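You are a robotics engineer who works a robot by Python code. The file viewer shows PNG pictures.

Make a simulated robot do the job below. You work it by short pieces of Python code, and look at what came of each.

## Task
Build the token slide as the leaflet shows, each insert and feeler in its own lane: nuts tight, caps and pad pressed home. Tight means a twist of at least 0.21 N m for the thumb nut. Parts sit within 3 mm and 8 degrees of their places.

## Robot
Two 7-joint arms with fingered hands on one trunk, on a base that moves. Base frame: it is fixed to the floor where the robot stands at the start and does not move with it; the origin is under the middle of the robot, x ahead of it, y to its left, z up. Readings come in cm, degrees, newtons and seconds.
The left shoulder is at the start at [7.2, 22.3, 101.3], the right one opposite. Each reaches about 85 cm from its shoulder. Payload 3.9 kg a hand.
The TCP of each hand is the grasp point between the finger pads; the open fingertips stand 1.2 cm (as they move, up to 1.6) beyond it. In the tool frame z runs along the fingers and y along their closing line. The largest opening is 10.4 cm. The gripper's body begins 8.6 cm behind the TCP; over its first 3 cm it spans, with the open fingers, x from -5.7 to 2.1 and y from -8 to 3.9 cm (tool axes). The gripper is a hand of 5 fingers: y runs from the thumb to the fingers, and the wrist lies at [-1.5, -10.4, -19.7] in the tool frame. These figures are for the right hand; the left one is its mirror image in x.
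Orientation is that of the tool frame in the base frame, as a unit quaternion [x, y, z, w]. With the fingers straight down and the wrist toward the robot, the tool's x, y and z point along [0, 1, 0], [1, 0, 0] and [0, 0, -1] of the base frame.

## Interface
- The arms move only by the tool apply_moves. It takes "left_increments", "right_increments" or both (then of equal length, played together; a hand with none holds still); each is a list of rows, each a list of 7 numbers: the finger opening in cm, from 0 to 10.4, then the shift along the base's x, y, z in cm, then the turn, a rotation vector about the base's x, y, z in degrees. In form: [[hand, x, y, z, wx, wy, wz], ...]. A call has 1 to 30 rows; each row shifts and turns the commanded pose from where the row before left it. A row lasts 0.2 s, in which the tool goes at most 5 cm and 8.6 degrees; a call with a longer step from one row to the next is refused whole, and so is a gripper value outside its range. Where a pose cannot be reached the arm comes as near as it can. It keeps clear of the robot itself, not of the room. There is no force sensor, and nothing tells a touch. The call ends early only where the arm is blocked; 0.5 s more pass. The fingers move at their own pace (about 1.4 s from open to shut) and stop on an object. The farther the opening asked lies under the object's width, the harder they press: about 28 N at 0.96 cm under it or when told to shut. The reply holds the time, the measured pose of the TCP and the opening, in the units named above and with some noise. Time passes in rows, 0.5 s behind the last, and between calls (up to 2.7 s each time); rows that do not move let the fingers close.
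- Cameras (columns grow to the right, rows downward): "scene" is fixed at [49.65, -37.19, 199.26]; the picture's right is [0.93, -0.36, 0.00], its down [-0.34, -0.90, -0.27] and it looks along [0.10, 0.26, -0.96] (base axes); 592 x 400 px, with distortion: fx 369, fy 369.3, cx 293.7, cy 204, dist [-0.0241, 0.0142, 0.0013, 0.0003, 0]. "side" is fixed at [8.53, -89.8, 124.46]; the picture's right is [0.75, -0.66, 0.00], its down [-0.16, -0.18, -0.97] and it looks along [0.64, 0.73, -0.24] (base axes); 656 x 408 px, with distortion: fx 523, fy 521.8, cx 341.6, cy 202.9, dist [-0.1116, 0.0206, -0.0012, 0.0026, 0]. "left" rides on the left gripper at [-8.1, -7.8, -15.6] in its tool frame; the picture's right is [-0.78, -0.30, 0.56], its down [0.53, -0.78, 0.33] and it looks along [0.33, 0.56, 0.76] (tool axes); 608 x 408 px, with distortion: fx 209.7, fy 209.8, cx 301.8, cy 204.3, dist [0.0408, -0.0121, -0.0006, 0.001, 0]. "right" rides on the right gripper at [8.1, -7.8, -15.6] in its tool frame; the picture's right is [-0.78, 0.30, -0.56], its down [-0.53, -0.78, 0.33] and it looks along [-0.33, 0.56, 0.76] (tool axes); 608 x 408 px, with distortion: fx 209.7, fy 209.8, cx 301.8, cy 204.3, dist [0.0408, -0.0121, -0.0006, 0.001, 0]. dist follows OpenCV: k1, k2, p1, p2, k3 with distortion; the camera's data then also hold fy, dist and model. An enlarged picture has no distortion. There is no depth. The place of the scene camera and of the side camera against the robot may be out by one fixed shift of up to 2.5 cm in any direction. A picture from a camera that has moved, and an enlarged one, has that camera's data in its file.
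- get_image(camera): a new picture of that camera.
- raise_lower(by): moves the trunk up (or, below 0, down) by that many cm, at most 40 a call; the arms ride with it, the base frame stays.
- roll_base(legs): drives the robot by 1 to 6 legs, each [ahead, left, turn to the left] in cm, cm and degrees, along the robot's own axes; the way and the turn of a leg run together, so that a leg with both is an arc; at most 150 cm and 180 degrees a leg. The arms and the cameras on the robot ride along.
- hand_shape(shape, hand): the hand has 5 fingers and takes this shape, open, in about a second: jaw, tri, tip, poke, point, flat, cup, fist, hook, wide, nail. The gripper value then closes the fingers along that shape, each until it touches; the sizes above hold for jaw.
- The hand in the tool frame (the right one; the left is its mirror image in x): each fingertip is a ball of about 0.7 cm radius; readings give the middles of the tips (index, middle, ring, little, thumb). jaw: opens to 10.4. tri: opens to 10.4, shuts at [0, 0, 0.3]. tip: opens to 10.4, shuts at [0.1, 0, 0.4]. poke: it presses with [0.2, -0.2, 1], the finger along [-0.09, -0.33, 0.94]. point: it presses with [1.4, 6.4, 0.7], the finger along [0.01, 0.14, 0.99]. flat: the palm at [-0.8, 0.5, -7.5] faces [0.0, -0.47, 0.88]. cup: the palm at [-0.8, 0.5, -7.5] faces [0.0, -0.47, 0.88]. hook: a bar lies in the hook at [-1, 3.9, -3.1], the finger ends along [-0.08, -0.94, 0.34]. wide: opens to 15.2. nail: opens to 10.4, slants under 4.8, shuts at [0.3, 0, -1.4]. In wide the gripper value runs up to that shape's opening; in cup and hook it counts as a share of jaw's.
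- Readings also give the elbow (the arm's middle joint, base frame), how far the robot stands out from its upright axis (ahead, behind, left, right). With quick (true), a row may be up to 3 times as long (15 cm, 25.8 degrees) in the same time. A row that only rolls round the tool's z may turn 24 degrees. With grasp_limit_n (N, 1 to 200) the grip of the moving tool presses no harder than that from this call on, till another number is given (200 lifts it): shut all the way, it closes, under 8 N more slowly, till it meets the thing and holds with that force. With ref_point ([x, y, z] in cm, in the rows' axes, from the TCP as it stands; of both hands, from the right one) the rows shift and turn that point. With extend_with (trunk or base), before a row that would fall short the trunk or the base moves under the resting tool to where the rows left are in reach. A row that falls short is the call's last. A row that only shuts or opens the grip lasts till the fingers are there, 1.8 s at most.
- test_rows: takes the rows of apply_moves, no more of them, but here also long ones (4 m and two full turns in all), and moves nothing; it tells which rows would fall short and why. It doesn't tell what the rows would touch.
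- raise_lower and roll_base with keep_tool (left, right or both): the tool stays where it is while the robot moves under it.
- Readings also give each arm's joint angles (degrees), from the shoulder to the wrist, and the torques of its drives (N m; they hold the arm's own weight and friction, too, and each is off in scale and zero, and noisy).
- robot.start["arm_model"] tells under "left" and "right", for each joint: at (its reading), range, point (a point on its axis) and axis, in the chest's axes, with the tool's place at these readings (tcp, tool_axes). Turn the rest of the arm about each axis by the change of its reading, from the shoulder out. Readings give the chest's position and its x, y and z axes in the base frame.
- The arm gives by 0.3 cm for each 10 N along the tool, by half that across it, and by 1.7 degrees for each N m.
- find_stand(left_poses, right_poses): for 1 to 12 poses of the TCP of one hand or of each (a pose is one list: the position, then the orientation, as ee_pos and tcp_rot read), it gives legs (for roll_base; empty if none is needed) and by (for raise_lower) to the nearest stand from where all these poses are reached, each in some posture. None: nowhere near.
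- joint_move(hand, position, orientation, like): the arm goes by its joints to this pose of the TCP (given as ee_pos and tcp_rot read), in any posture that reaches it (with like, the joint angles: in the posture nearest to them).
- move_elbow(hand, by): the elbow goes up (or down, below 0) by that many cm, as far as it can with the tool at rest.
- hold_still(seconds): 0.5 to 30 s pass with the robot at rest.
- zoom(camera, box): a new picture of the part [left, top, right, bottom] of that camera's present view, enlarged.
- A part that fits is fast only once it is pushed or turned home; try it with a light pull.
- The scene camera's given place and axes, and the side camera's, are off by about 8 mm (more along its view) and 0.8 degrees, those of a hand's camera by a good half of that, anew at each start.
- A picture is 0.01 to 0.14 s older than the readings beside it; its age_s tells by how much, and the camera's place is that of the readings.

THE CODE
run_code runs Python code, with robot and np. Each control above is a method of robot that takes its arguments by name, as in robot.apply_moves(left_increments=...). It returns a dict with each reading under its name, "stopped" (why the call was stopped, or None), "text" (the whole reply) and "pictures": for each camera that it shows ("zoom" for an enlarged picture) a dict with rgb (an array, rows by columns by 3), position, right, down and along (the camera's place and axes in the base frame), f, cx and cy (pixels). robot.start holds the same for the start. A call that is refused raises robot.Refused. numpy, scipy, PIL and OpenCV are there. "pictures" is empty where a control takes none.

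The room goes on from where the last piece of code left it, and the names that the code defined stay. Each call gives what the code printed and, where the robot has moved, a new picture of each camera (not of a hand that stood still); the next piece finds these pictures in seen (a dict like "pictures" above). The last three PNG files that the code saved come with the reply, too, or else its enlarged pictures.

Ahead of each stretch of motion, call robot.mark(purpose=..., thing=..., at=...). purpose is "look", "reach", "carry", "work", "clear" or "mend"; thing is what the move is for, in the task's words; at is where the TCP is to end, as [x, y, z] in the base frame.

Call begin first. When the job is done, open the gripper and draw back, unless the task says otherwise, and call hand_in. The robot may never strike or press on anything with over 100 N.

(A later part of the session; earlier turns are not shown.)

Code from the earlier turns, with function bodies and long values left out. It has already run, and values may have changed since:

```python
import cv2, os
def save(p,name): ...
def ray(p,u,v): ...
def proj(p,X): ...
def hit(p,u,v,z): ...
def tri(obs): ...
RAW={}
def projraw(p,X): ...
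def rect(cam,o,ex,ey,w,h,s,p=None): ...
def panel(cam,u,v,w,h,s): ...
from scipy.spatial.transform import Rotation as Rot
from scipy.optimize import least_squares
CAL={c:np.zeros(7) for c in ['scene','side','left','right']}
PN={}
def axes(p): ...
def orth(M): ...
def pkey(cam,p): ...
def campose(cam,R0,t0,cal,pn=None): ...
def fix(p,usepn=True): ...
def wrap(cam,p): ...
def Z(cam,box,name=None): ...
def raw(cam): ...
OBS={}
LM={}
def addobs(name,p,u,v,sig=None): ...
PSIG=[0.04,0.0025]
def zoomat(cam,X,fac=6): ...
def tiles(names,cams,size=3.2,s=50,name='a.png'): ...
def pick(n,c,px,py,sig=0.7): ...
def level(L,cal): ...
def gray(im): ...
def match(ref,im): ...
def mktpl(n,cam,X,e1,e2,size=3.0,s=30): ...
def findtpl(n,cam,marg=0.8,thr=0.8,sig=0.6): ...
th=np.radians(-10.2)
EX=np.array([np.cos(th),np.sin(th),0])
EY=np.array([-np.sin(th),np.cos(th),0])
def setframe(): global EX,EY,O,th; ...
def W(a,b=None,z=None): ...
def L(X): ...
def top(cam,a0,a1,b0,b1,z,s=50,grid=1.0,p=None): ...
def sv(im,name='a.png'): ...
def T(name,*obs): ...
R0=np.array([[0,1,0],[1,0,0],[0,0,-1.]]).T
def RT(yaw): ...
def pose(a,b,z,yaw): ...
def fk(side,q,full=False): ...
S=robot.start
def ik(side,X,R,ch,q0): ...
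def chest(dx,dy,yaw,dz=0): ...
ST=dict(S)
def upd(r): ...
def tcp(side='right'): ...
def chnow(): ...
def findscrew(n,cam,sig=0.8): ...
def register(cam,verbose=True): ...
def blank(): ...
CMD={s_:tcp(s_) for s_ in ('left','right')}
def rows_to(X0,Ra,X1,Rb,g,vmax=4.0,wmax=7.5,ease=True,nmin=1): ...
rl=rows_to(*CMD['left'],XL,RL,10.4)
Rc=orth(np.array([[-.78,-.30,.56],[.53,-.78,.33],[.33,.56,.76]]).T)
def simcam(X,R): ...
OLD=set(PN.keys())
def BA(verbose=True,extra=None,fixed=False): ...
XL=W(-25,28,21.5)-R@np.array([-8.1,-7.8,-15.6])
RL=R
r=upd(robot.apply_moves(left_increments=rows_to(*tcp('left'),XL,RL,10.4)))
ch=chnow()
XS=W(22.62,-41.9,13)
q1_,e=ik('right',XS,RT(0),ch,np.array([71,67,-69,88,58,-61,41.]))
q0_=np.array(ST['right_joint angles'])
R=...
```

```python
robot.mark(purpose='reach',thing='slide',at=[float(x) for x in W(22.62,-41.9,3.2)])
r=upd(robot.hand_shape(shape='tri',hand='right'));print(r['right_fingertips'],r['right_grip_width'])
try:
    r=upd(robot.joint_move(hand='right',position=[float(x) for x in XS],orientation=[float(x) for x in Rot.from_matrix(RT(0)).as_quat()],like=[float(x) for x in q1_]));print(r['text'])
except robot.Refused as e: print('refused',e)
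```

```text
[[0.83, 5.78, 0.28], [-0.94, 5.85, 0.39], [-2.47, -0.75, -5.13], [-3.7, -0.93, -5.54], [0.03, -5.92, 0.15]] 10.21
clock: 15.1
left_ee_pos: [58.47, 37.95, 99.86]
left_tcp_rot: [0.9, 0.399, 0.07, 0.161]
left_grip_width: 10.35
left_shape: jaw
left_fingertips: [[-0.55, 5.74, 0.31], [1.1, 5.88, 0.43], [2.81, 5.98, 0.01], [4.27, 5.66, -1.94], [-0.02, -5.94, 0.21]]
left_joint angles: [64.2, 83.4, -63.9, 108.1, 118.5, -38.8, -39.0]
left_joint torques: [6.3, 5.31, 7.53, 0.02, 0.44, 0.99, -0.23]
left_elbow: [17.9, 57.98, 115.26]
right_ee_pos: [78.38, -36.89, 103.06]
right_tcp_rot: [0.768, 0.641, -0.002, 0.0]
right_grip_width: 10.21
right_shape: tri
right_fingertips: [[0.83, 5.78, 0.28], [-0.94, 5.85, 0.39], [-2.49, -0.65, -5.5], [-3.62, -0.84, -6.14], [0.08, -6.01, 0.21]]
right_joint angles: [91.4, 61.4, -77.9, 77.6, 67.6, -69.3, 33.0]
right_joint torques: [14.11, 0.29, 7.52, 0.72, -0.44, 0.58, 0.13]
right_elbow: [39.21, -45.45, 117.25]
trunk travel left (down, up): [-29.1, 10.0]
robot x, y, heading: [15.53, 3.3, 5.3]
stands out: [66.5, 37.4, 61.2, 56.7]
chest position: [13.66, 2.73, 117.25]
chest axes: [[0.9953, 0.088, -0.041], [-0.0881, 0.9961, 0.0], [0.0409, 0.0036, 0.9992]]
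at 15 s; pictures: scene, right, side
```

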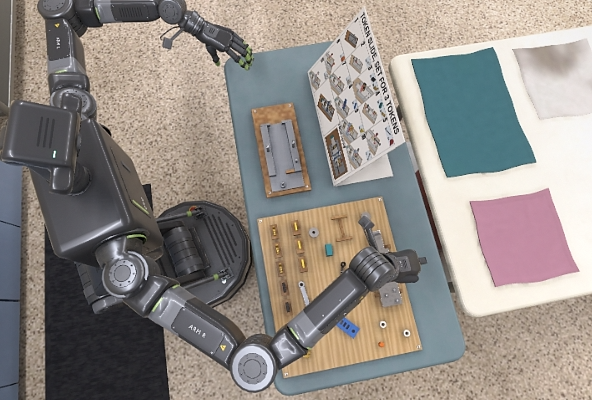

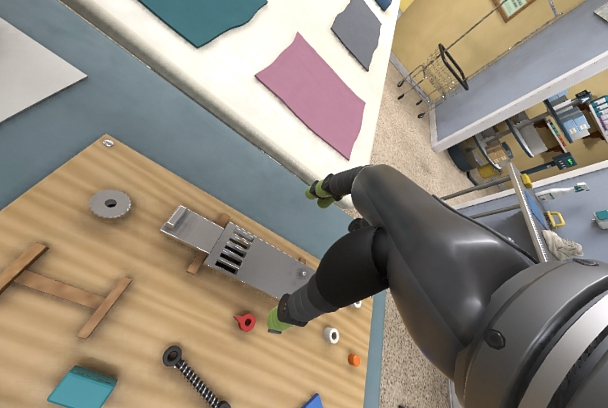

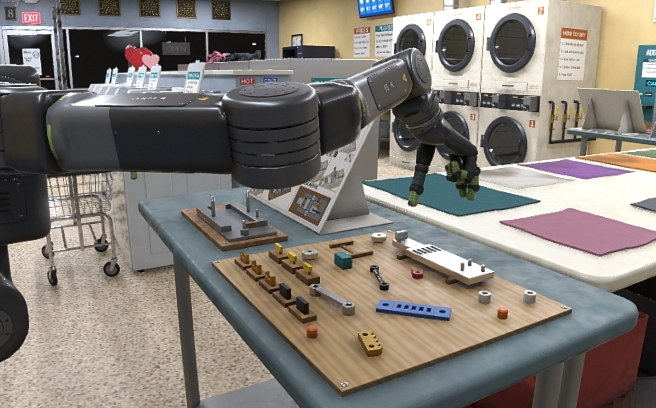

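```python
for c in CAL: raw(c)
register('right')
tiles(['nut2','pawl','eye1','sp1','cap2'],['right'],size=3.0,s=80,name='a.png')
def tipsW(side='right'):
    X,R=tcp(side);return X+np.array(ST[side+'_fingertips'])@R.T
def draw_tips(p,im=None,idx=(0,1,4)):
    im=np.ascontiguousarray(np.asarray(p['rgb']).astype('uint8')).copy() if im is None else im
    for i in idx:
        t=tipsW()[i];q=proj(p,t);d=(t-p['position'])@p['along']
        cv2.circle(im,(int(q[0]*8),int(q[1]*8)),int(0.7/d*p['f']*8),(255,0,255),1,cv2.LINE_AA,3)
    return im
ps=zoomat('side',tcp()[0]+[0,0,2]);sv(draw_tips(ps),'b.png')
pr_=zoomat('right',tipsW()[0],5);pr2=zoomat('right',tipsW()[4],5);sv(np.hstack([draw_tips(pr_),draw_tips(pr2)]),'c.png')
```

```text
right {'B2': (0.09, 0.02, 0.58)}
at 15 s; pictures: a.png, b.png, c.png
```

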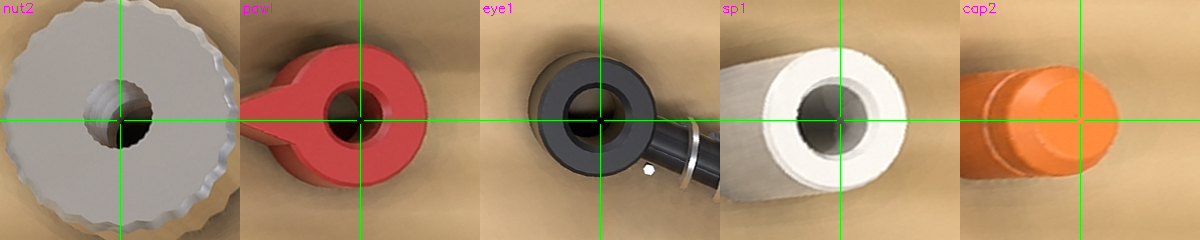

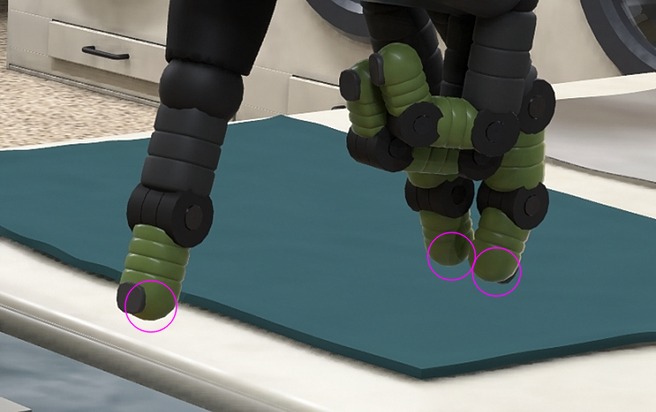

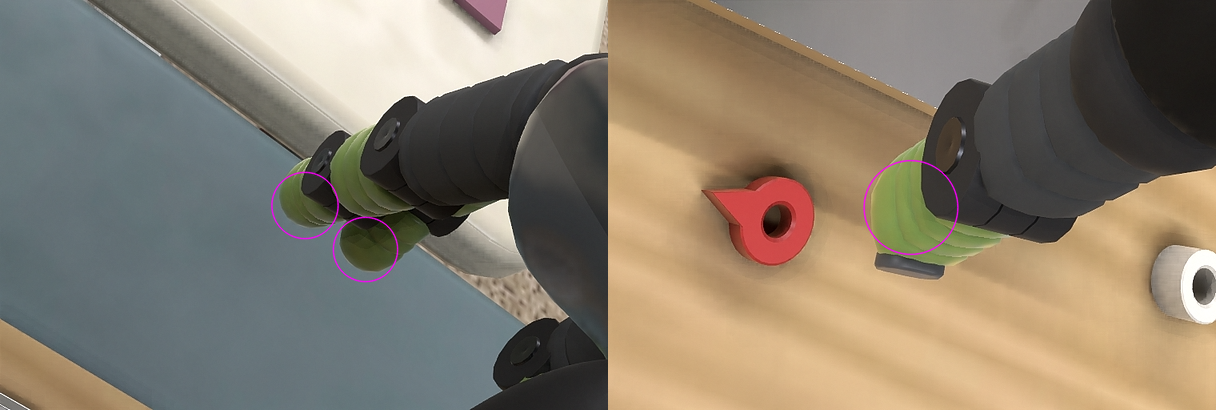

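```python
for n,v in dict(nut2=(118,114),pawl=(358,115),eye1=(597,116),sp1=(837,117),cap2=(1083,118)).items(): pick(n,'right',*v,sig=1.0)
BA(extra=level)
for i,(k,v) in enumerate(PN.items()): print(k[0],v[:3].round(3),np.degrees(v[3:]).round(2))
def box_pts(c,size,yaw=0):
    Rz=Rot.from_euler('z',yaw,degrees=True).as_matrix();h=np.array(size)/2;c=np.array(c,float)
    V=np.array([[i,j,k] for i in(-1,1) for j in(-1,1) for k in(-1,1)])*h@Rz.T+c
    return [np.array([V[i],V[j]]) for i in range(8) for j in range(i+1,8) if bin(i^j).count('1')==1]
def circ(c,r,n=36): 
    t=np.linspace(0,2*np.pi,n+1);return [np.c_[c[0]+r*np.cos(t),c[1]+r*np.sin(t),np.full(n+1,c[2])]]
def draw(p,curves,col=(0,255,0),im=None,up=1):
    if im is None:
        im=np.ascontiguousarray(np.asarray(p['rgb']).astype('uint8')).copy()
        if up!=1: im=cv2.resize(im,None,fx=up,fy=up,interpolation=cv2.INTER_CUBIC)
    for c in curves:
        q=proj(p,np.array([W(x) for x in c])); q=(q+.5)*up-.5
        cv2.polylines(im,[np.round(q*8).astype('int32')],False,col,1,cv2.LINE_AA,3)
    return im
sv(np.vstack([top('right',19,27,-50,-29,2.8,60),top('side',19,27,-50,-29,2.8,60)]),'a.png')
```

```text
scene [ 0.544  0.821 -0.695] [ 0.025  0.259 -0.017] -0.0001
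side [0.879 0.581 0.603] [ 0.03  -0.038 -0.484] -0.0004
left [ 0.355 -0.009 -0.301] [-0.163  0.04   0.664] -0.0003
right [ 0.317 -0.323  0.212] [ 0.204 -0.36   0.202] -0.0
rms 0.2687577191875362 213 O [63.663  8.011 90.332] -10.250532432808525
left [-0.115 -0.051 -0.012] [-0.04  0.08  0.02]
right [-0.195 -0.026  0.221] [ 0.04 -0.05 -0.03]
left [-0.214  0.042 -0.044] [ 0.16 -0.04 -0.08]
right [-0.221 -0.078  0.068] [ 0.02  0.01 -0.02]
left [ 0.046 -0.018 -0.031] [-0.05  0.07 -0.06]
right [ 0.02   0.009 -0.016] [ 0.03  0.05 -0.02]
left [-0.054  0.023  0.043] [ 0.   -0.07  0.01]
right [-0.007 -0.006 -0.003] [0.02 0.01 0.05]
at 15 s; pictures: a.png
```

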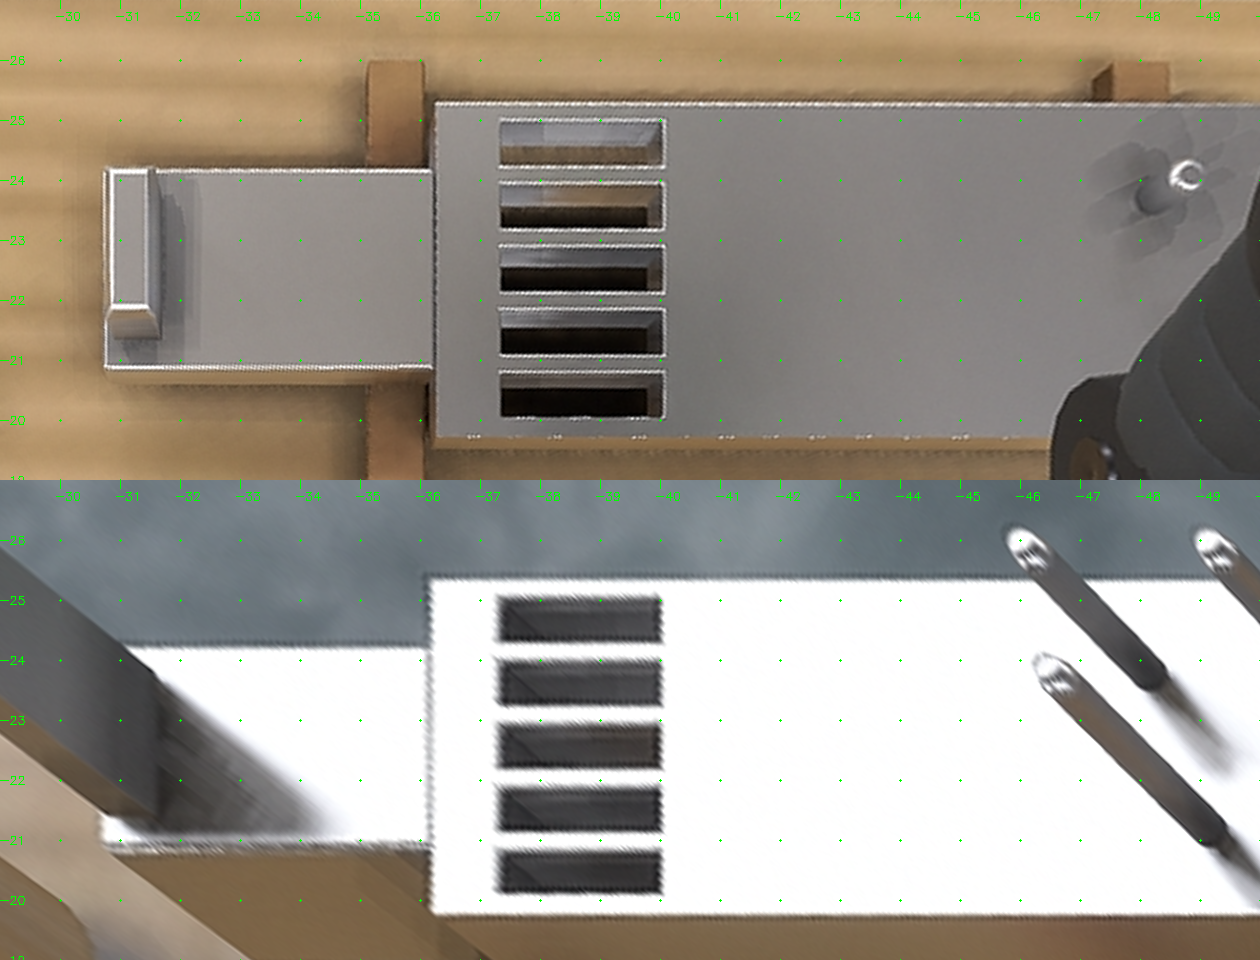

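```python
ps=zoomat('side',tcp()[0]+[0,0,2])
im=cv2.resize(np.asarray(ps['rgb']).astype('uint8'),None,fx=3,fy=3,interpolation=cv2.INTER_CUBIC)
for i in range(5):
    t=tipsW()[i];q=(proj(ps,t)+.5)*3-.5;d=(t-ps['position'])@ps['along'];print(i,q,0.7/d*ps['f']*3)
    cv2.circle(im,(int(q[0]*8),int(q[1]*8)),int(0.7/d*ps['f']*8*3),(255,0,255),1,cv2.LINE_AA,3)
sv(im[0:1100,300:1750],'a.png')
```

```text
0 [1363.497  772.971] 71.37478993353709
1 [1497.577  819.798] 72.49208334039294
2 [1135.272  300.319] 77.61907178579098
3 [1210.482  251.12 ] 78.73028065350297
4 [461.363 923.818] 76.87242501947878
at 15 s; pictures: a.png
```

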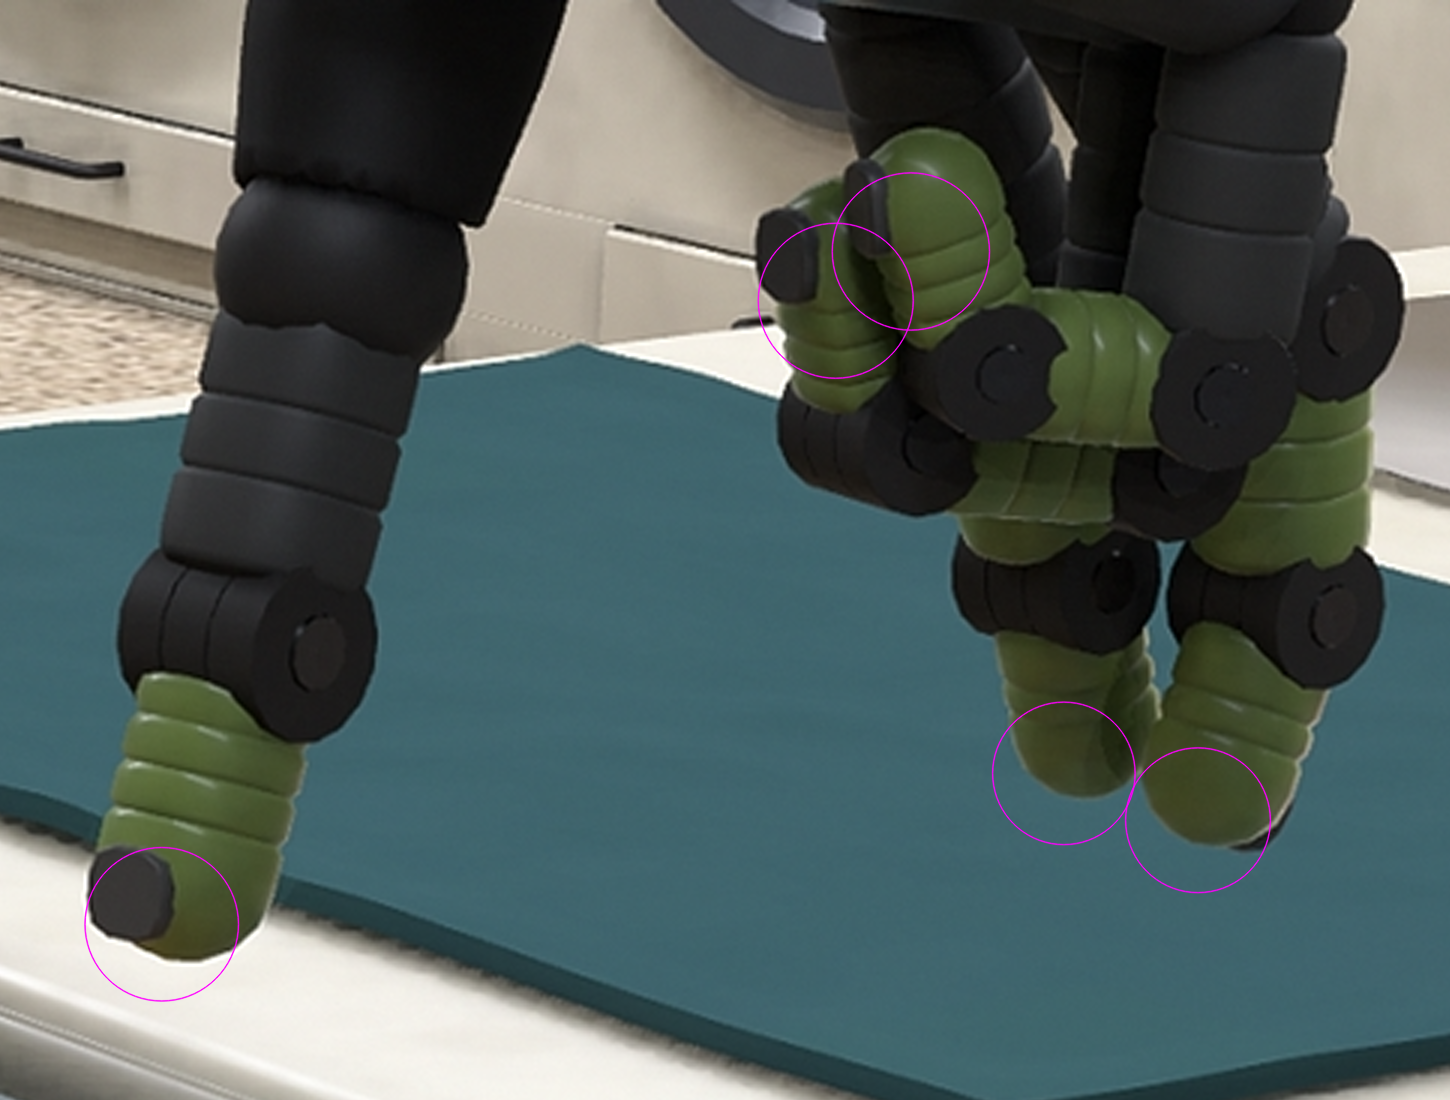

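```python
KNOWN={}
def addtip(tag,i,p,u,v,sig=1.0):
    n='T%s_%d'%(tag,i); X=tipsW()[i]
    KNOWN[n]=(RAW['right']['key'],tcp()[0].copy(),X.copy()); LM.setdefault(n,X.copy()); addobs(n,p,u,v,sig)
def BA(verbose=True):
    obs=list(OBS.values()); names=sorted({o['name'] for o in obs}); cams=list(CAL)
    keys=sorted({o['key'] for o in obs if o['cam'] in('left','right')}|{v[0] for v in KNOWN.values()})
    allk=sorted({o['key'] for o in obs}); ki={k:i for i,k in enumerate(allk)}
    k0={o['key']:o for o in obs}
    li=np.array([names.index(o['name']) for o in obs]); pi=np.array([ki[o['key']] for o in obs])
    xy=np.array([[o['x'],o['y']] for o in obs]); sg=np.array([o['s'] for o in obs])
    x0=np.r_[np.concatenate([CAL[c] for c in cams]),np.concatenate([PN.get(k,np.zeros(6)) for k in keys]),np.concatenate([LM[n] for n in names])]
    nk=len(keys); o1=28+6*nk
    def ps(k):
        if k in OLD: return [.3,.3,.15,.003,.003,.004]
        if k[0]=='left': return [.1,.1,.1,.003,.003,.003]
        return [PSIG[0]]*3+[PSIG[1]]*3
    pri=np.r_[np.concatenate([[1.5,1.5,1.5,.012,.012,.012,.001] if c in('scene','side') else [.3,.3,.3,.006,.006,.006,.001] for c in cams]),np.concatenate([ps(k) for k in keys])]
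    def res(x):
        cal={c:x[7*i:7*i+7] for i,c in enumerate(cams)}; pn={k:x[28+6*i:34+6*i] for i,k in enumerate(keys)}
        Rs=[];ts=[];fs=[]
        for k in allk:
            o=k0[k];R,t=campose(o['cam'],o['R'],o['t'],cal[o['cam']],pn.get(k));Rs.append(R);ts.append(t);fs.append(1+cal[o['cam']][6])
        Rs=np.array(Rs);ts=np.array(ts);fs=np.array(fs)
        L_=x[o1:].reshape(-1,3)
        Xc=np.einsum('nij,ni->nj',Rs[pi],L_[li]-ts[pi])
        r=(Xc[:,:2]/Xc[:,2:]*fs[pi,None]-xy)/sg[:,None]
        r=r/np.sqrt(np.sqrt(1+(r**2).sum(1,keepdims=True)/4))
        Ld=dict(zip(names,L_)); e=[level(Ld,cal)]
        for n,(k,T_,X) in KNOWN.items():
            e.append((Ld[n]-(X+pn[k][:3]+np.cross(pn[k][3:],X-T_)))/0.03)
        return np.r_[r.ravel(),x[:o1]/pri,np.concatenate(e)]
    s=least_squares(res,x0,x_scale='jac',method='lm',max_nfev=12*len(x0))
    x=s.x
    for i,c in enumerate(cams): CAL[c]=x[7*i:7*i+7].copy()
    for i,k in enumerate(keys): PN[k]=x[28+6*i:34+6*i].copy()
    for i,n in enumerate(names): LM[n]=x[o1+3*i:o1+3*i+3].copy()
    for c in RAW: fix(RAW[c])
    r=s.fun[:2*len(obs)].reshape(-1,2)
    setframe()
    if verbose:
        for c in cams: print(c,CAL[c][:3],np.degrees(CAL[c][3:6]),round(CAL[c][6],4))
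        print('rms',np.sqrt((r**2).mean()),len(obs),'O',O,np.degrees(th),'posts',np.linalg.norm(LM['postN']-LM['postF']),'B3',L(LM['B3']))
        for o,rr in zip(obs,r):
            if np.linalg.norm(rr)>2.2: print('  bad',o['name'],o['cam'],rr)
    return s
PSIG=[0.035,0.002]
for i,(u,v) in {0:(1083,727),1:(1218,772),3:(930,203),4:(188,883)}.items(): addtip('a',i,ps,(u+300+.5)/3-.5,(v+.5)/3-.5,1.2)
BA()
def tipview(p,idx,up=2,half=110):
    out=[]
    im=cv2.resize(np.asarray(p['rgb']).astype('uint8'),None,fx=up,fy=up,interpolation=cv2.INTER_CUBIC)
    for i in idx:
        t=tipsW()[i];q=(proj(p,t)+.5)*up-.5;d=(t-p['position'])@p['along'];print(i,q.round(1),round(0.7/d*p['f']*up,1))
        cv2.circle(im,(int(q[0]*8),int(q[1]*8)),int(0.7/d*p['f']*8*up),(255,0,255),1,cv2.LINE_AA,3)
    return im
pr_=zoomat('right',tipsW()[0]);sv(tipview(pr_,(0,1)),'a.png')
pr2=zoomat('right',tipsW()[4]);sv(tipview(pr2,(4,)),'b.png')
pr3=zoomat('scene',tipsW()[0]);sv(tipview(pr3,(0,1,4)),'c.png')
```

```text
scene [ 0.343  1.02  -0.319] [0.055 0.263 0.017] -0.0
side [0.66  1.013 0.619] [ 0.04  -0.009 -0.462] -0.0006
left [ 0.624  0.263 -0.166] [-0.161  0.044  0.697] -0.0002
right [ 0.019 -0.036  0.402] [ 0.175 -0.383  0.237] -0.0
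rms 0.2786778181567487 217 O [63.481  8.045 89.941] -10.285861690894206 posts 7.9762785599699795 B3 [ 27.124 -64.317   0.935]
0 [607.2 405.2] 81.2
1 [754.9 513.9] 78.7
4 [610.5 413.2] 115.3
0 [592.8 398.4] 31.7
1 [616.3 477.7] 31.9
4 [ 82.6 531.2] 32.1
at 15 s; pictures: a.png, b.png, c.png
```

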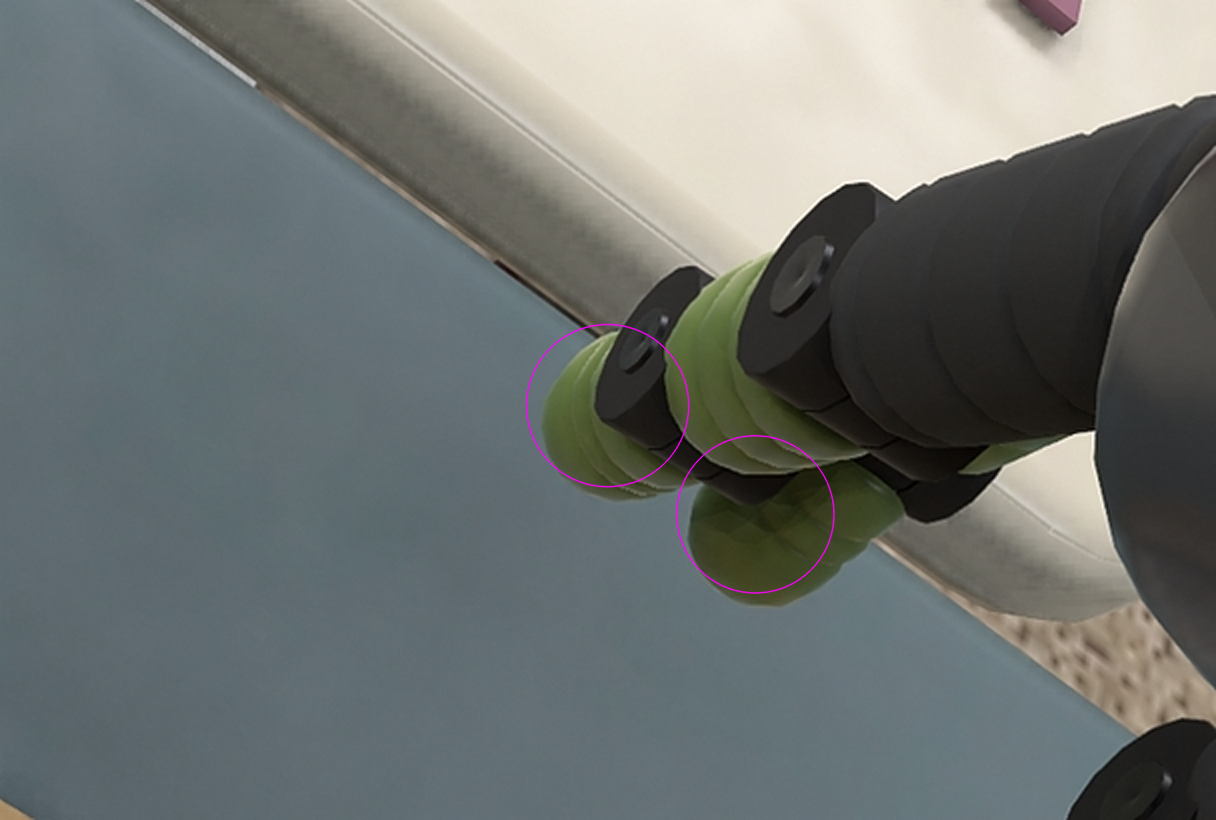

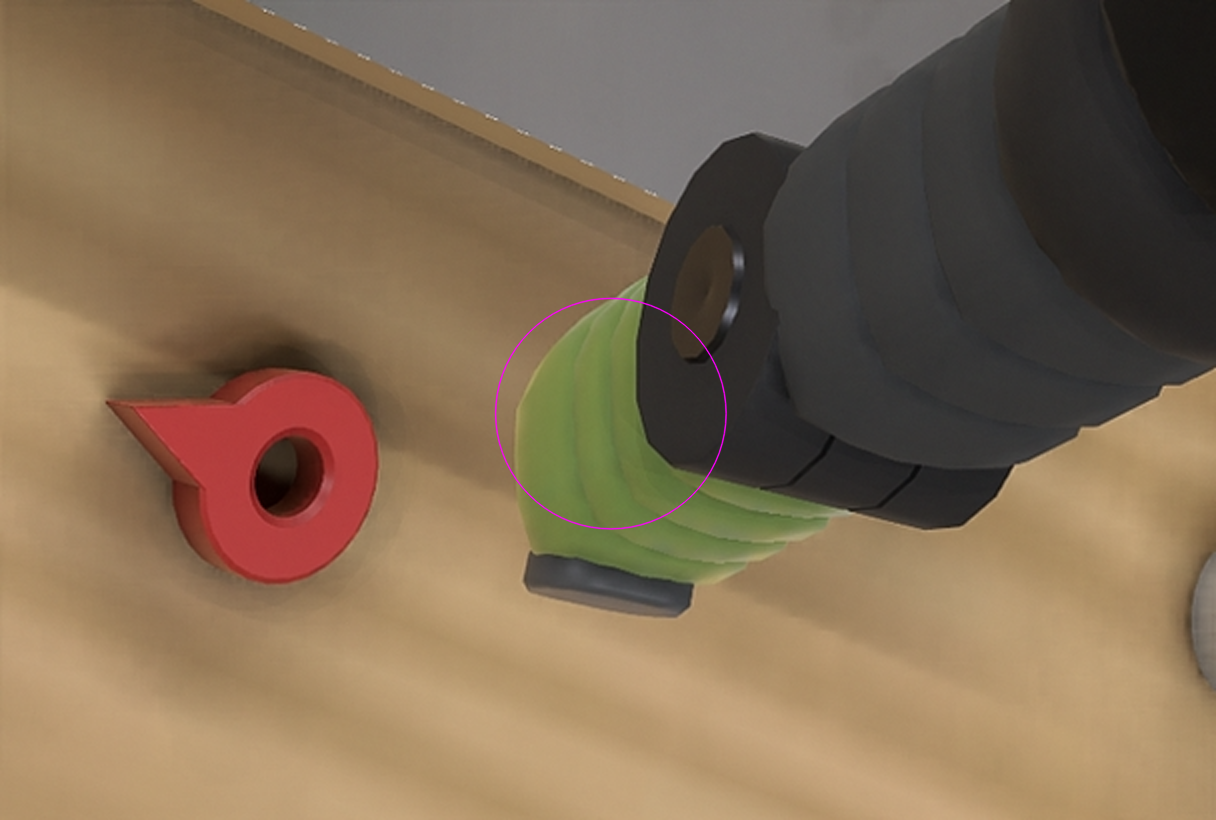

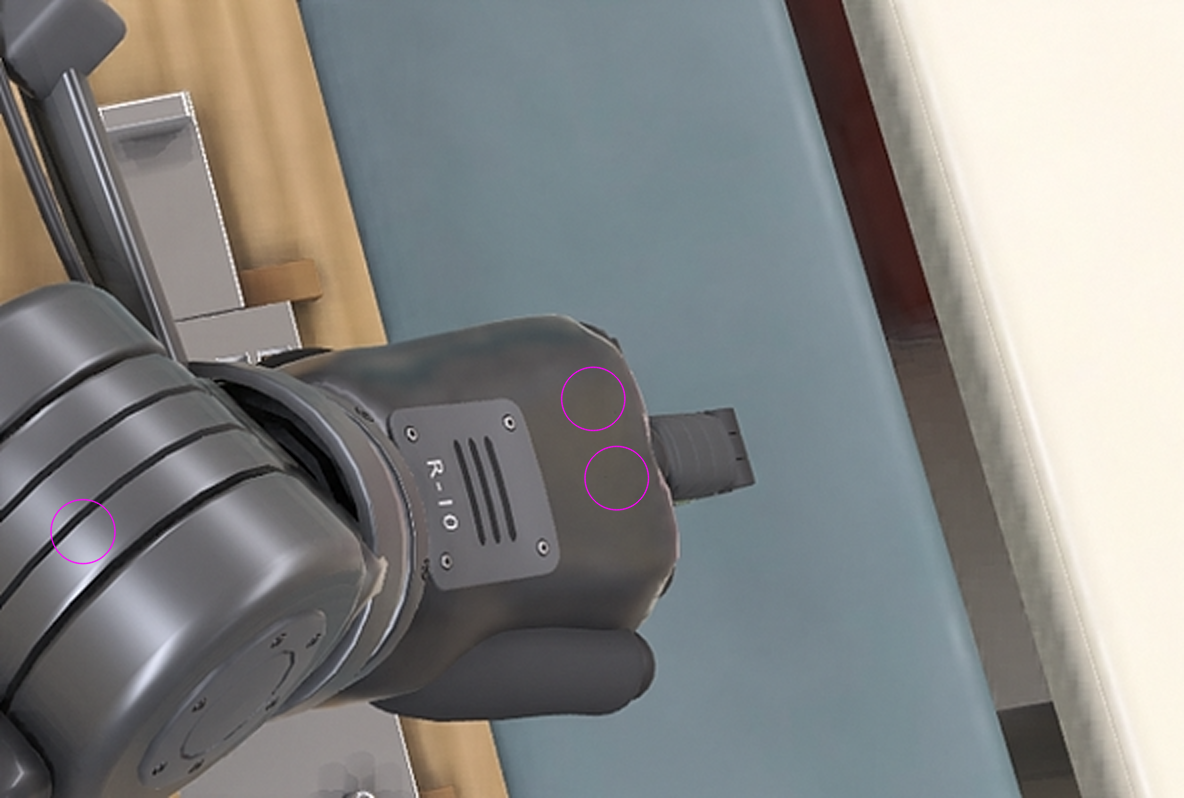

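```python
addtip('a',0,pr_,623/2-.25,420/2-.25,2);addtip('a',1,pr_,767/2-.25,528/2-.25,2);addtip('a',4,pr2,630/2-.25,440/2-.25,5)
BA()
sv(np.vstack([top('right',19,27,-53,-29,2.8,55),top('side',19,27,-53,-29,2.8,55)]),'a.png')
print(L(tcp()[0]))
```

```text
scene [ 0.401  0.895 -0.243] [0.045 0.266 0.003] -0.0
side [0.693 1.009 0.755] [ 0.038 -0.019 -0.471] -0.0005
left [ 0.56   0.292 -0.073] [-0.158  0.038  0.682] -0.0001
right [-0.061 -0.155  0.448] [ 0.182 -0.374  0.224] 0.0
rms 0.2814141274083928 220 O [63.578  8.132 89.904] -10.273427331887508 posts 7.97584469988567 B3 [ 27.127 -64.313   0.94 ]
[ 22.595 -41.661  13.156]
at 15 s; pictures: a.png
```

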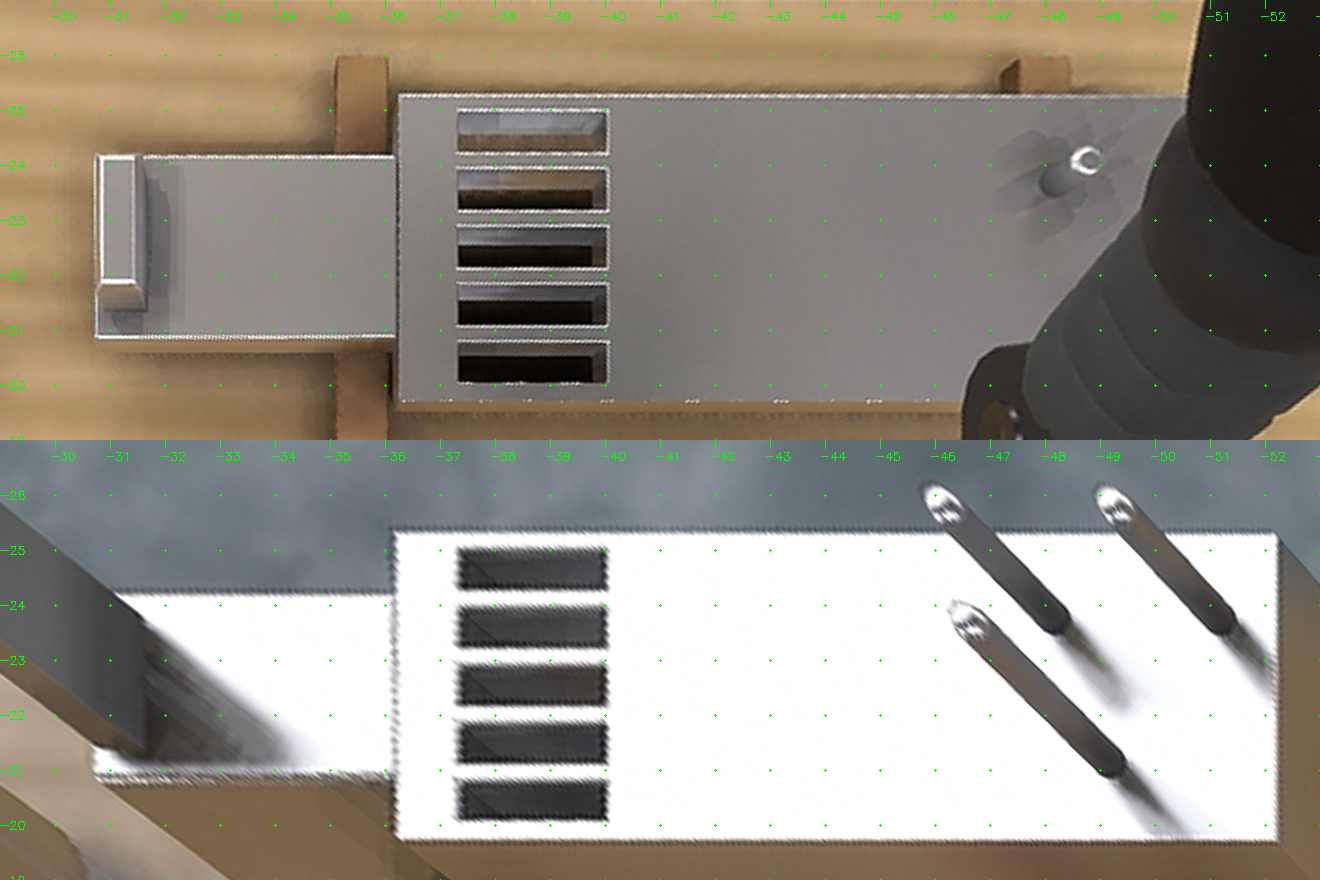

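```python
fix(ps)
def toolhit(p,u,v,axis,val):
    X,R=tcp();o=R.T@(p['position']-X);d=R.T@ray(p,u,v);return o+d*(val-o[axis])/d[axis]
for n,(u,v,x) in dict(litPIP=(1222,393,-4.9),litDIP=(1005,375,-4.6),ringPIP=(1190,470,-3.5),ringDIP=(915,445,-3.3),ringlow=(1180,540,-3.5),midDIP=(1333,615,-1.75),midPIP=(1348,322,-1.9),idxDIP=(1112,580,0.0),thIP=(318,652,-0.85),litlow=(1230,468,-4.9)).items():
    print(n,toolhit(ps,(u+300)/3,v/3,0,x))
Z('side',[370,60,500,215],'a.png')
```

```text
litPIP [-4.9    1.587 -4.411]
litDIP [-4.6   -0.761 -4.735]
ringPIP [-3.5    2.661 -3.362]
ringDIP [-3.3   -0.549 -3.861]
ringlow [-3.5    2.595 -2.715]
midDIP [-1.75   6.419 -1.285]
midPIP [-1.9    6.183 -4.172]
idxDIP [ 0.     5.232 -1.422]
thIP [-0.85  -5.293 -1.988]
litlow [-4.9    1.749 -3.712]
at 15 s; pictures: a.png
```

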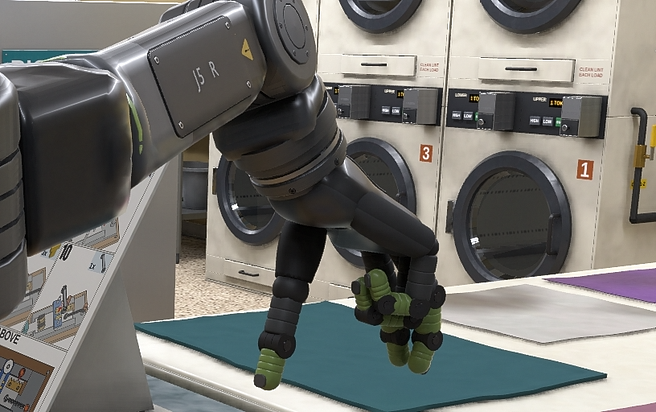

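```python
print(XS,tcp()[0])
CMDX=XS.copy();CMDR=Rot.from_euler('z',-10.174228643042674,degrees=True).as_matrix()@R0;CMDG=10.2
def yawof(R): 
    M=R@RT(0).T; return np.degrees(np.arctan2(M[1,0],M[0,0]))
def tiltof(R):
    z=-R[:,2]; return np.degrees([z@EX,z@EY])
def report(tag=''):
    X,R=tcp();print(tag,'t',ST['clock'],'tcp',L(X).round(2),'err',(L(X)-L(CMDX)).round(2),'yaw %.1f'%yawof(R),'tilt',tiltof(R).round(1),'grip',ST['right_grip_width'],'q',np.round(ST['right_joint angles']).astype(int).tolist())
def play(rows,**kw):
    global CMDX,CMDR,CMDG
    for i in range(0,len(rows),30):
        ch=rows[i:i+30]
        r=upd(robot.apply_moves(right_increments=ch,**kw))
        for w in ch:
            CMDX=CMDX+np.array(w[1:4]);CMDR=Rot.from_rotvec(np.radians(w[4:7])).as_matrix()@CMDR;CMDG=w[0]
        if r.get('stopped'): print(r['text']);break
        for ln in r['text'].split('\n'):
            if any(k in ln for k in('short','block','reach','could not')): print(ln)
    return r
def path(wps,g=None,v=4.0,wv=7.5,vend=0.8,vstart=1.0,acc=1.2,blend=1.5):
    """wps: list of (local xyz, yaw or matrix[, grip]); smooth polyline from the commanded pose"""
    P=[CMDX];Rs=[CMDR];G=[CMDG if g is None else g]
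    for w in wps:
        P.append(W(w[0]));Rs.append(RT(w[1]) if np.isscalar(w[1]) else w[1]);G.append(w[2] if len(w)>2 else G[-1])
    # dense samples in (x, accumulated rotation vector)
    Q=[np.r_[P[0],0,0,0]]
    for i in range(1,len(P)): Q.append(np.r_[P[i],Q[-1][3:]+np.degrees(Rot.from_matrix(Rs[i]@Rs[i-1].T).as_rotvec())*v/wv])
    Q=np.array(Q);ln=lambda d:np.maximum(np.linalg.norm(d[...,:3],axis=-1),np.linalg.norm(d[...,3:],axis=-1))
    pts=[Q[0]];gs=[G[1]]
    for i in range(1,len(Q)-1):
        a=Q[i]-Q[i-1];b=Q[i+1]-Q[i];rr=min(blend,ln(a)*.45,ln(b)*.45)
        A=Q[i]-a/max(ln(a),1e-9)*rr;B=Q[i]+b/max(ln(b),1e-9)*rr
        for t in np.linspace(0,1,9): pts.append((1-t)**2*A+2*t*(1-t)*Q[i]+t*t*B);gs.append(G[i] if t<.5 else G[i+1])
    pts.append(Q[-1]);gs.append(G[-1]);pts=np.array(pts)
    s=np.r_[0,np.cumsum(ln(np.diff(pts,axis=0)))];T_=s[-1]
    n=1
    while True:
        k=np.arange(n);st=np.minimum(np.minimum(vstart+acc*k,vend+acc*k[::-1]),v)
        if st.sum()>=T_-1e-9: break
        n+=1
    ss=np.r_[0,np.cumsum(st)]*T_/st.sum()
    q=np.array([np.interp(ss,s,pts[:,j]) for j in range(6)]).T
    gg=[gs[min(len(gs)-1,int(np.searchsorted(s,x-1e-9)))] for x in ss[1:]]
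    d=np.diff(q,axis=0);d[:,3:]*=wv/v
    Rn=CMDR
    for w in d: Rn=Rot.from_rotvec(np.radians(w[3:])).as_matrix()@Rn
    d[-1,3:]+=np.degrees(Rot.from_matrix(Rs[-1]@Rn.T).as_rotvec())
    return [[float(g_)]+[float(x) for x in w] for g_,w in zip(gg,d)]
def go(wps,g=None,tag='',lim=None,**kw):
    r=play(path(wps,g,**kw),**({'grasp_limit_n':lim} if lim else {}));report(tag);return r
def grip(g,lim=None,n=1,tag='grip'):
    r=play([[float(g),0,0,0,0,0,0]]*n,**({'grasp_limit_n':lim} if lim else {}));report(tag);print('  tips',ST['right_fingertips']);return r
def mark(purpose,thing,loc): robot.mark(purpose=purpose,thing=thing,at=[float(x) for x in W(loc)])
mark('reach','slide',(22.5,-40.7,2.82))
go([((22.5,-40.7,7),0),((22.5,-40.7,2.82),0)],g=7.2,v=2.5)
print(ST['right_fingertips'])
for c in ('right','side'): raw(c)
p=zoomat('side',tcp()[0]);sv(draw_tips(p),'a.png')
p=zoomat('right',tcp()[0],2.5);sv(draw_tips(p),'b.png')
```

```text
[ 78.355 -36.98  103.246] [ 78.38 -36.89 103.06]
 t 17.5 tcp [ 22.43 -40.51   2.97] err [-0.07  0.19  0.15] yaw 0.1 tilt [0.1 0.1] grip 7.23 q [80, 61, -80, 79, 62, -58, 40]
[[0.87, 4.33, 0.4], [-0.84, 4.34, 0.37], [-2.49, -0.65, -5.5], [-3.62, -0.84, -6.14], [0.07, -4.33, 0.28]]
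at 17 s; pictures: scene, right, side, a.png, b.png
```

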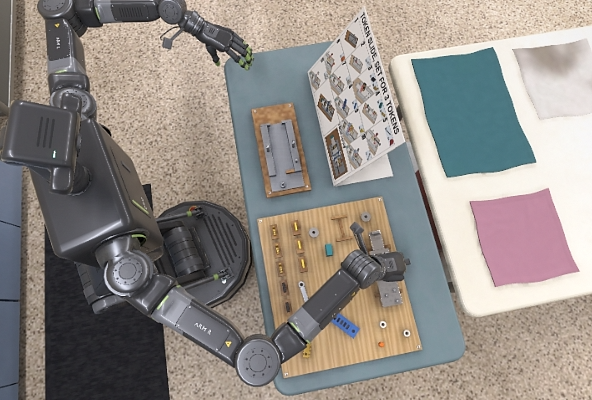

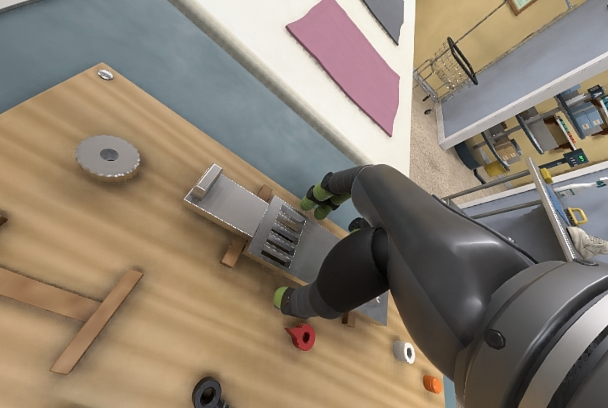

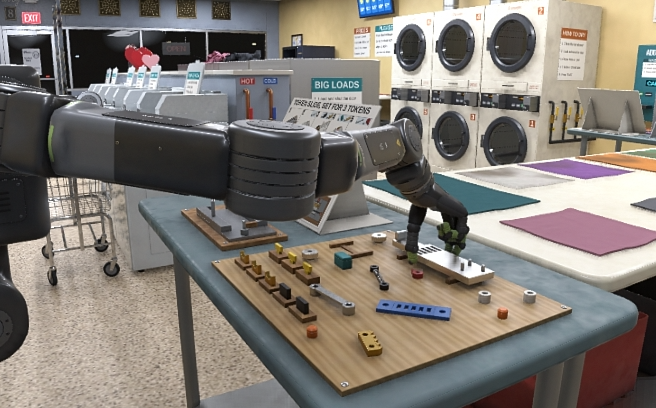

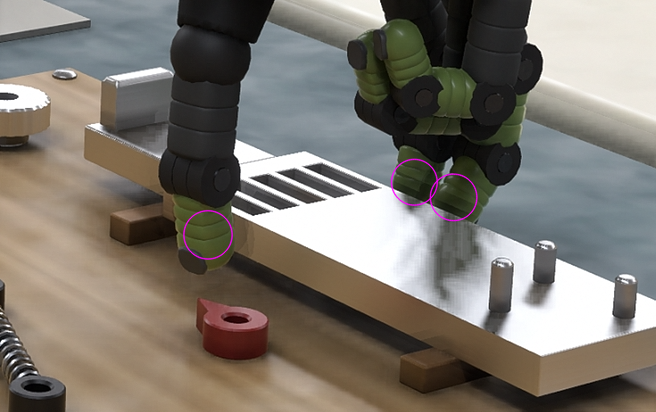

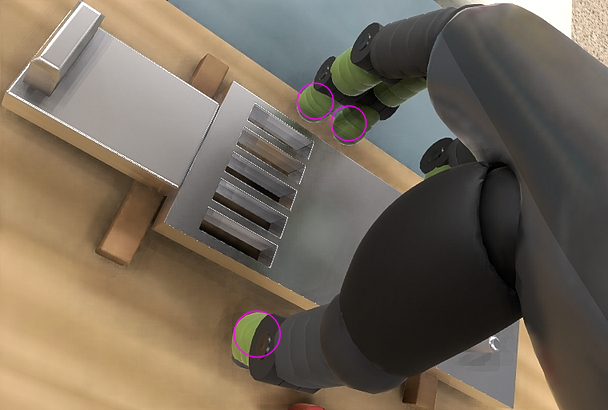

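```python
p0=robot.start['pictures']['right'];Rs=Rot.from_quat(S['right_tcp_rot']).as_matrix()
print(Rs.T@(p0['position']-np.array(S['right_ee_pos'])));print(Rs.T@axes(p0))
RC_T=orth(Rs.T@axes(p0));TC_T=Rs.T@(p0['position']-np.array(S['right_ee_pos']))
def tcp_pic(p):
    R=p['nom']['R']@RC_T.T;return p['nom']['t']-R@TC_T,R
for i in range(3):
    p=raw('right');X,R=tcp_pic(p);print(L(X),yawof(R),tiltof(R),p['age_s'])
print(seen['right']['position'],p['nom']['t'])
register('right')
tiles(['nut2','pawl','eye1','sp1','cap2'],['right'],size=3.0,s=80,name='a.png')
p=zoomat('side',tcp()[0]);sv(draw_tips(p),'b.png')
```

```text
[  8.194  -7.823 -15.623]
[[-0.776 -0.535 -0.333]
 [ 0.297 -0.776  0.556]
 [-0.556  0.333  0.762]]
[ 22.407 -40.74    2.846] 0.005576930232264734 [0.086 0.104] 0.131
[ 22.407 -40.74    2.846] 0.005576930232264734 [0.086 0.104] 0.131
[ 22.407 -40.74    2.846] 0.005576930232264734 [0.086 0.104] 0.131
[ 72.15 -26.47 108.37] [ 72.15 -26.47 108.37]
right {'B2': (-0.05, -0.09, 0.58)}
at 17 s; pictures: a.png, b.png
```

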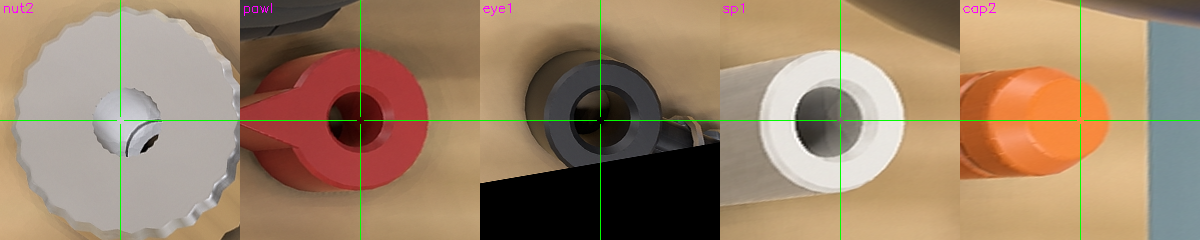

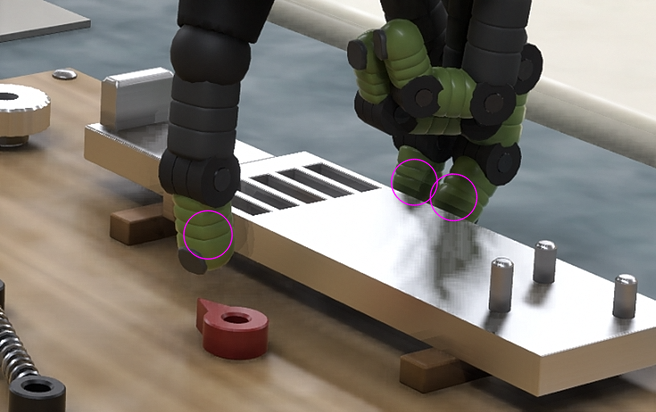

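```python
TC_T=np.array([8.1,-7.8,-15.6])
for nm,p,cmd,rd in (('hover',pr_,XS,[78.38,-36.89,103.06]),('now',RAW['right'],CMDX,tcp()[0])):
    X,R=tcp_pic(p);print(nm,'pic',X,'cmd',cmd,'reading',np.array(rd),tiltof(R))
for k in PN:
    if k[0]=='right':
        o=[o for o in OBS.values() if o['key']==k][0];R=o['R']@RC_T.T;print(o['t']-R@TC_T,tiltof(R))
print([[36.07,-29.41,124.9],[36.1,-29.55,139.72],[53.88,-23.27,139.65]])
pl0=robot.start['pictures']['left'];Rs=Rot.from_quat(S['left_tcp_rot']).as_matrix();print(Rs.T@(pl0['position']-np.array(S['left_ee_pos'])))
r=robot.test_rows(right_increments=[[7.2,0,0,0,0,0,0]]);print(r['text'],r.keys())
```

```text
hover pic [ 78.288 -36.876 103.2  ] cmd [ 78.355 -36.98  103.246] reading [ 78.38 -36.89 103.06] [0.068 0.137]
now pic [ 78.353 -35.854  92.773] cmd [ 78.458 -35.928  92.724] reading [ 78.42 -35.73  92.87] [0.086 0.104]
[ 36.047 -29.316 124.923] [-0.029  0.16 ]
[ 36.159 -29.412 139.814] [-0.068  0.37 ]
[ 53.741 -23.244 139.819] [-0.189  0.165]
[ 78.288 -36.876 103.2  ] [0.068 0.137]
[[36.07, -29.41, 124.9], [36.1, -29.55, 139.72], [53.88, -23.27, 139.65]]
[ -8.11   -7.819 -15.488]
every row is in reach
right fingertips at the last pose, as now bent (base frame): [[82.9, -35.8, 92.3], [82.5, -37.6, 92.3], [77.3, -38.3, 98.2], [77.0, -39.3, 98.9], [74.1, -35.1, 92.4]] dict_keys(['stopped', 'text', 'every row is in reach', 'right fingertips at the last pose, as now bent (base frame)', 'pictures'])
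at 17 s; pictures: scene, side
```

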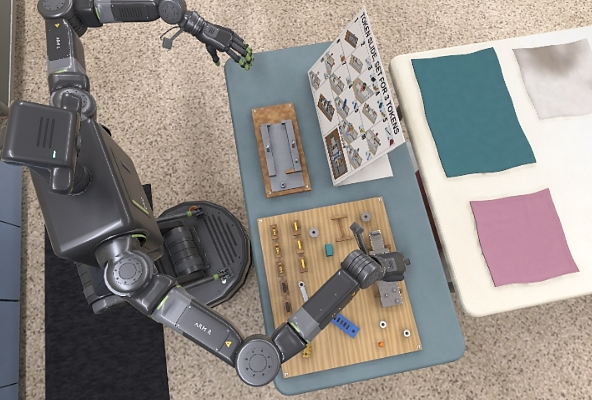

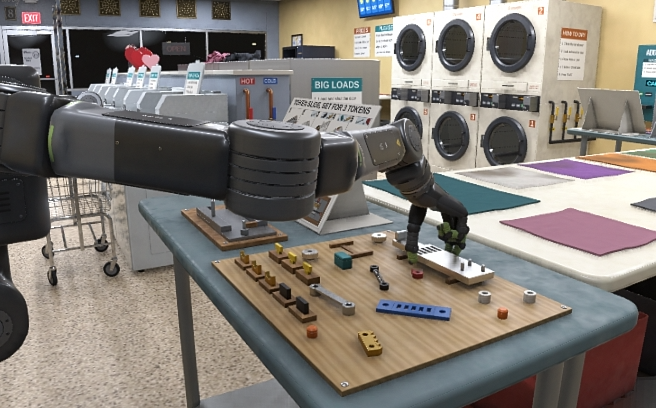

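```python
def tcp(side='right'):
    if side=='right': return tcp_pic(RAW['right'])
    return np.array(ST[side+'_ee_pos']),Rot.from_quat(ST[side+'_tcp_rot']).as_matrix()
Xh,Rh=tcp_pic(pr_)
tt=np.array([[0.83,5.78,0.28],[-0.94,5.85,0.39],[-2.49,-0.65,-5.5],[-3.62,-0.84,-6.14],[0.08,-6.01,0.21]])
for n in list(KNOWN): KNOWN[n]=(KNOWN[n][0],Xh,Xh+Rh@tt[int(n[-1])])
for n,v in dict(nut2=(127,122),pawl=(358,119),eye1=(603,119),sp1=(834,119)).items(): pick(n,'right',*v,sig=1.5)
PSIG=[0.025,0.0012]
BA()
def report(tag=''):
    raw('right');X,R=tcp();print(tag,'t',ST['clock'],'tcp',L(X).round(2),'err',(L(X)-L(CMDX)).round(2),'yaw %.1f'%yawof(R),'tilt',tiltof(R).round(1),'grip',ST['right_grip_width'],'q',np.round(ST['right_joint angles']).astype(int).tolist())
report()
ps=zoomat('side',tcp()[0]);sv(tipview(ps,range(5),up=3)[:900,400:1750],'a.png')
pr_=zoomat('right',tipsW()[0]);pr2=zoomat('right',tipsW()[4]);sv(np.hstack([tipview(pr_,(0,1))[200:700,350:1000],tipview(pr2,(4,))[200:700,350:1000]]),'b.png')
```

```text
scene [ 0.294  0.899 -0.462] [0.052 0.268 0.011] -0.0
side [0.603 0.919 0.58 ] [ 0.039 -0.01  -0.468] -0.0006
left [ 0.496  0.316 -0.237] [-0.16   0.035  0.691] -0.0002
right [-0.011 -0.137  0.261] [ 0.175 -0.362  0.235] 0.0001
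rms 0.2910353204208302 225 O [63.48   8.17  90.012] -10.281968297231302 posts 7.984221974759042 B3 [ 27.154 -64.379   0.93 ]
 t 17.5 tcp [ 22.49 -40.66   2.76] err [-0.12  0.05  0.05] yaw 0.0 tilt [0.1 0.1] grip 7.23 q [80, 61, -80, 79, 62, -58, 40]
0 [1246.2  549.4] 69.3
1 [1365.   595.6] 70.3
2 [1127.6  142. ] 74.6
3 [1198.2  109.1] 75.6
4 [621.3 709. ] 73.2
0 [609.3 411.9] 84.0
1 [766.4 516.4] 81.9
4 [611.  417.8] 108.0
at 17 s; pictures: a.png, b.png
```

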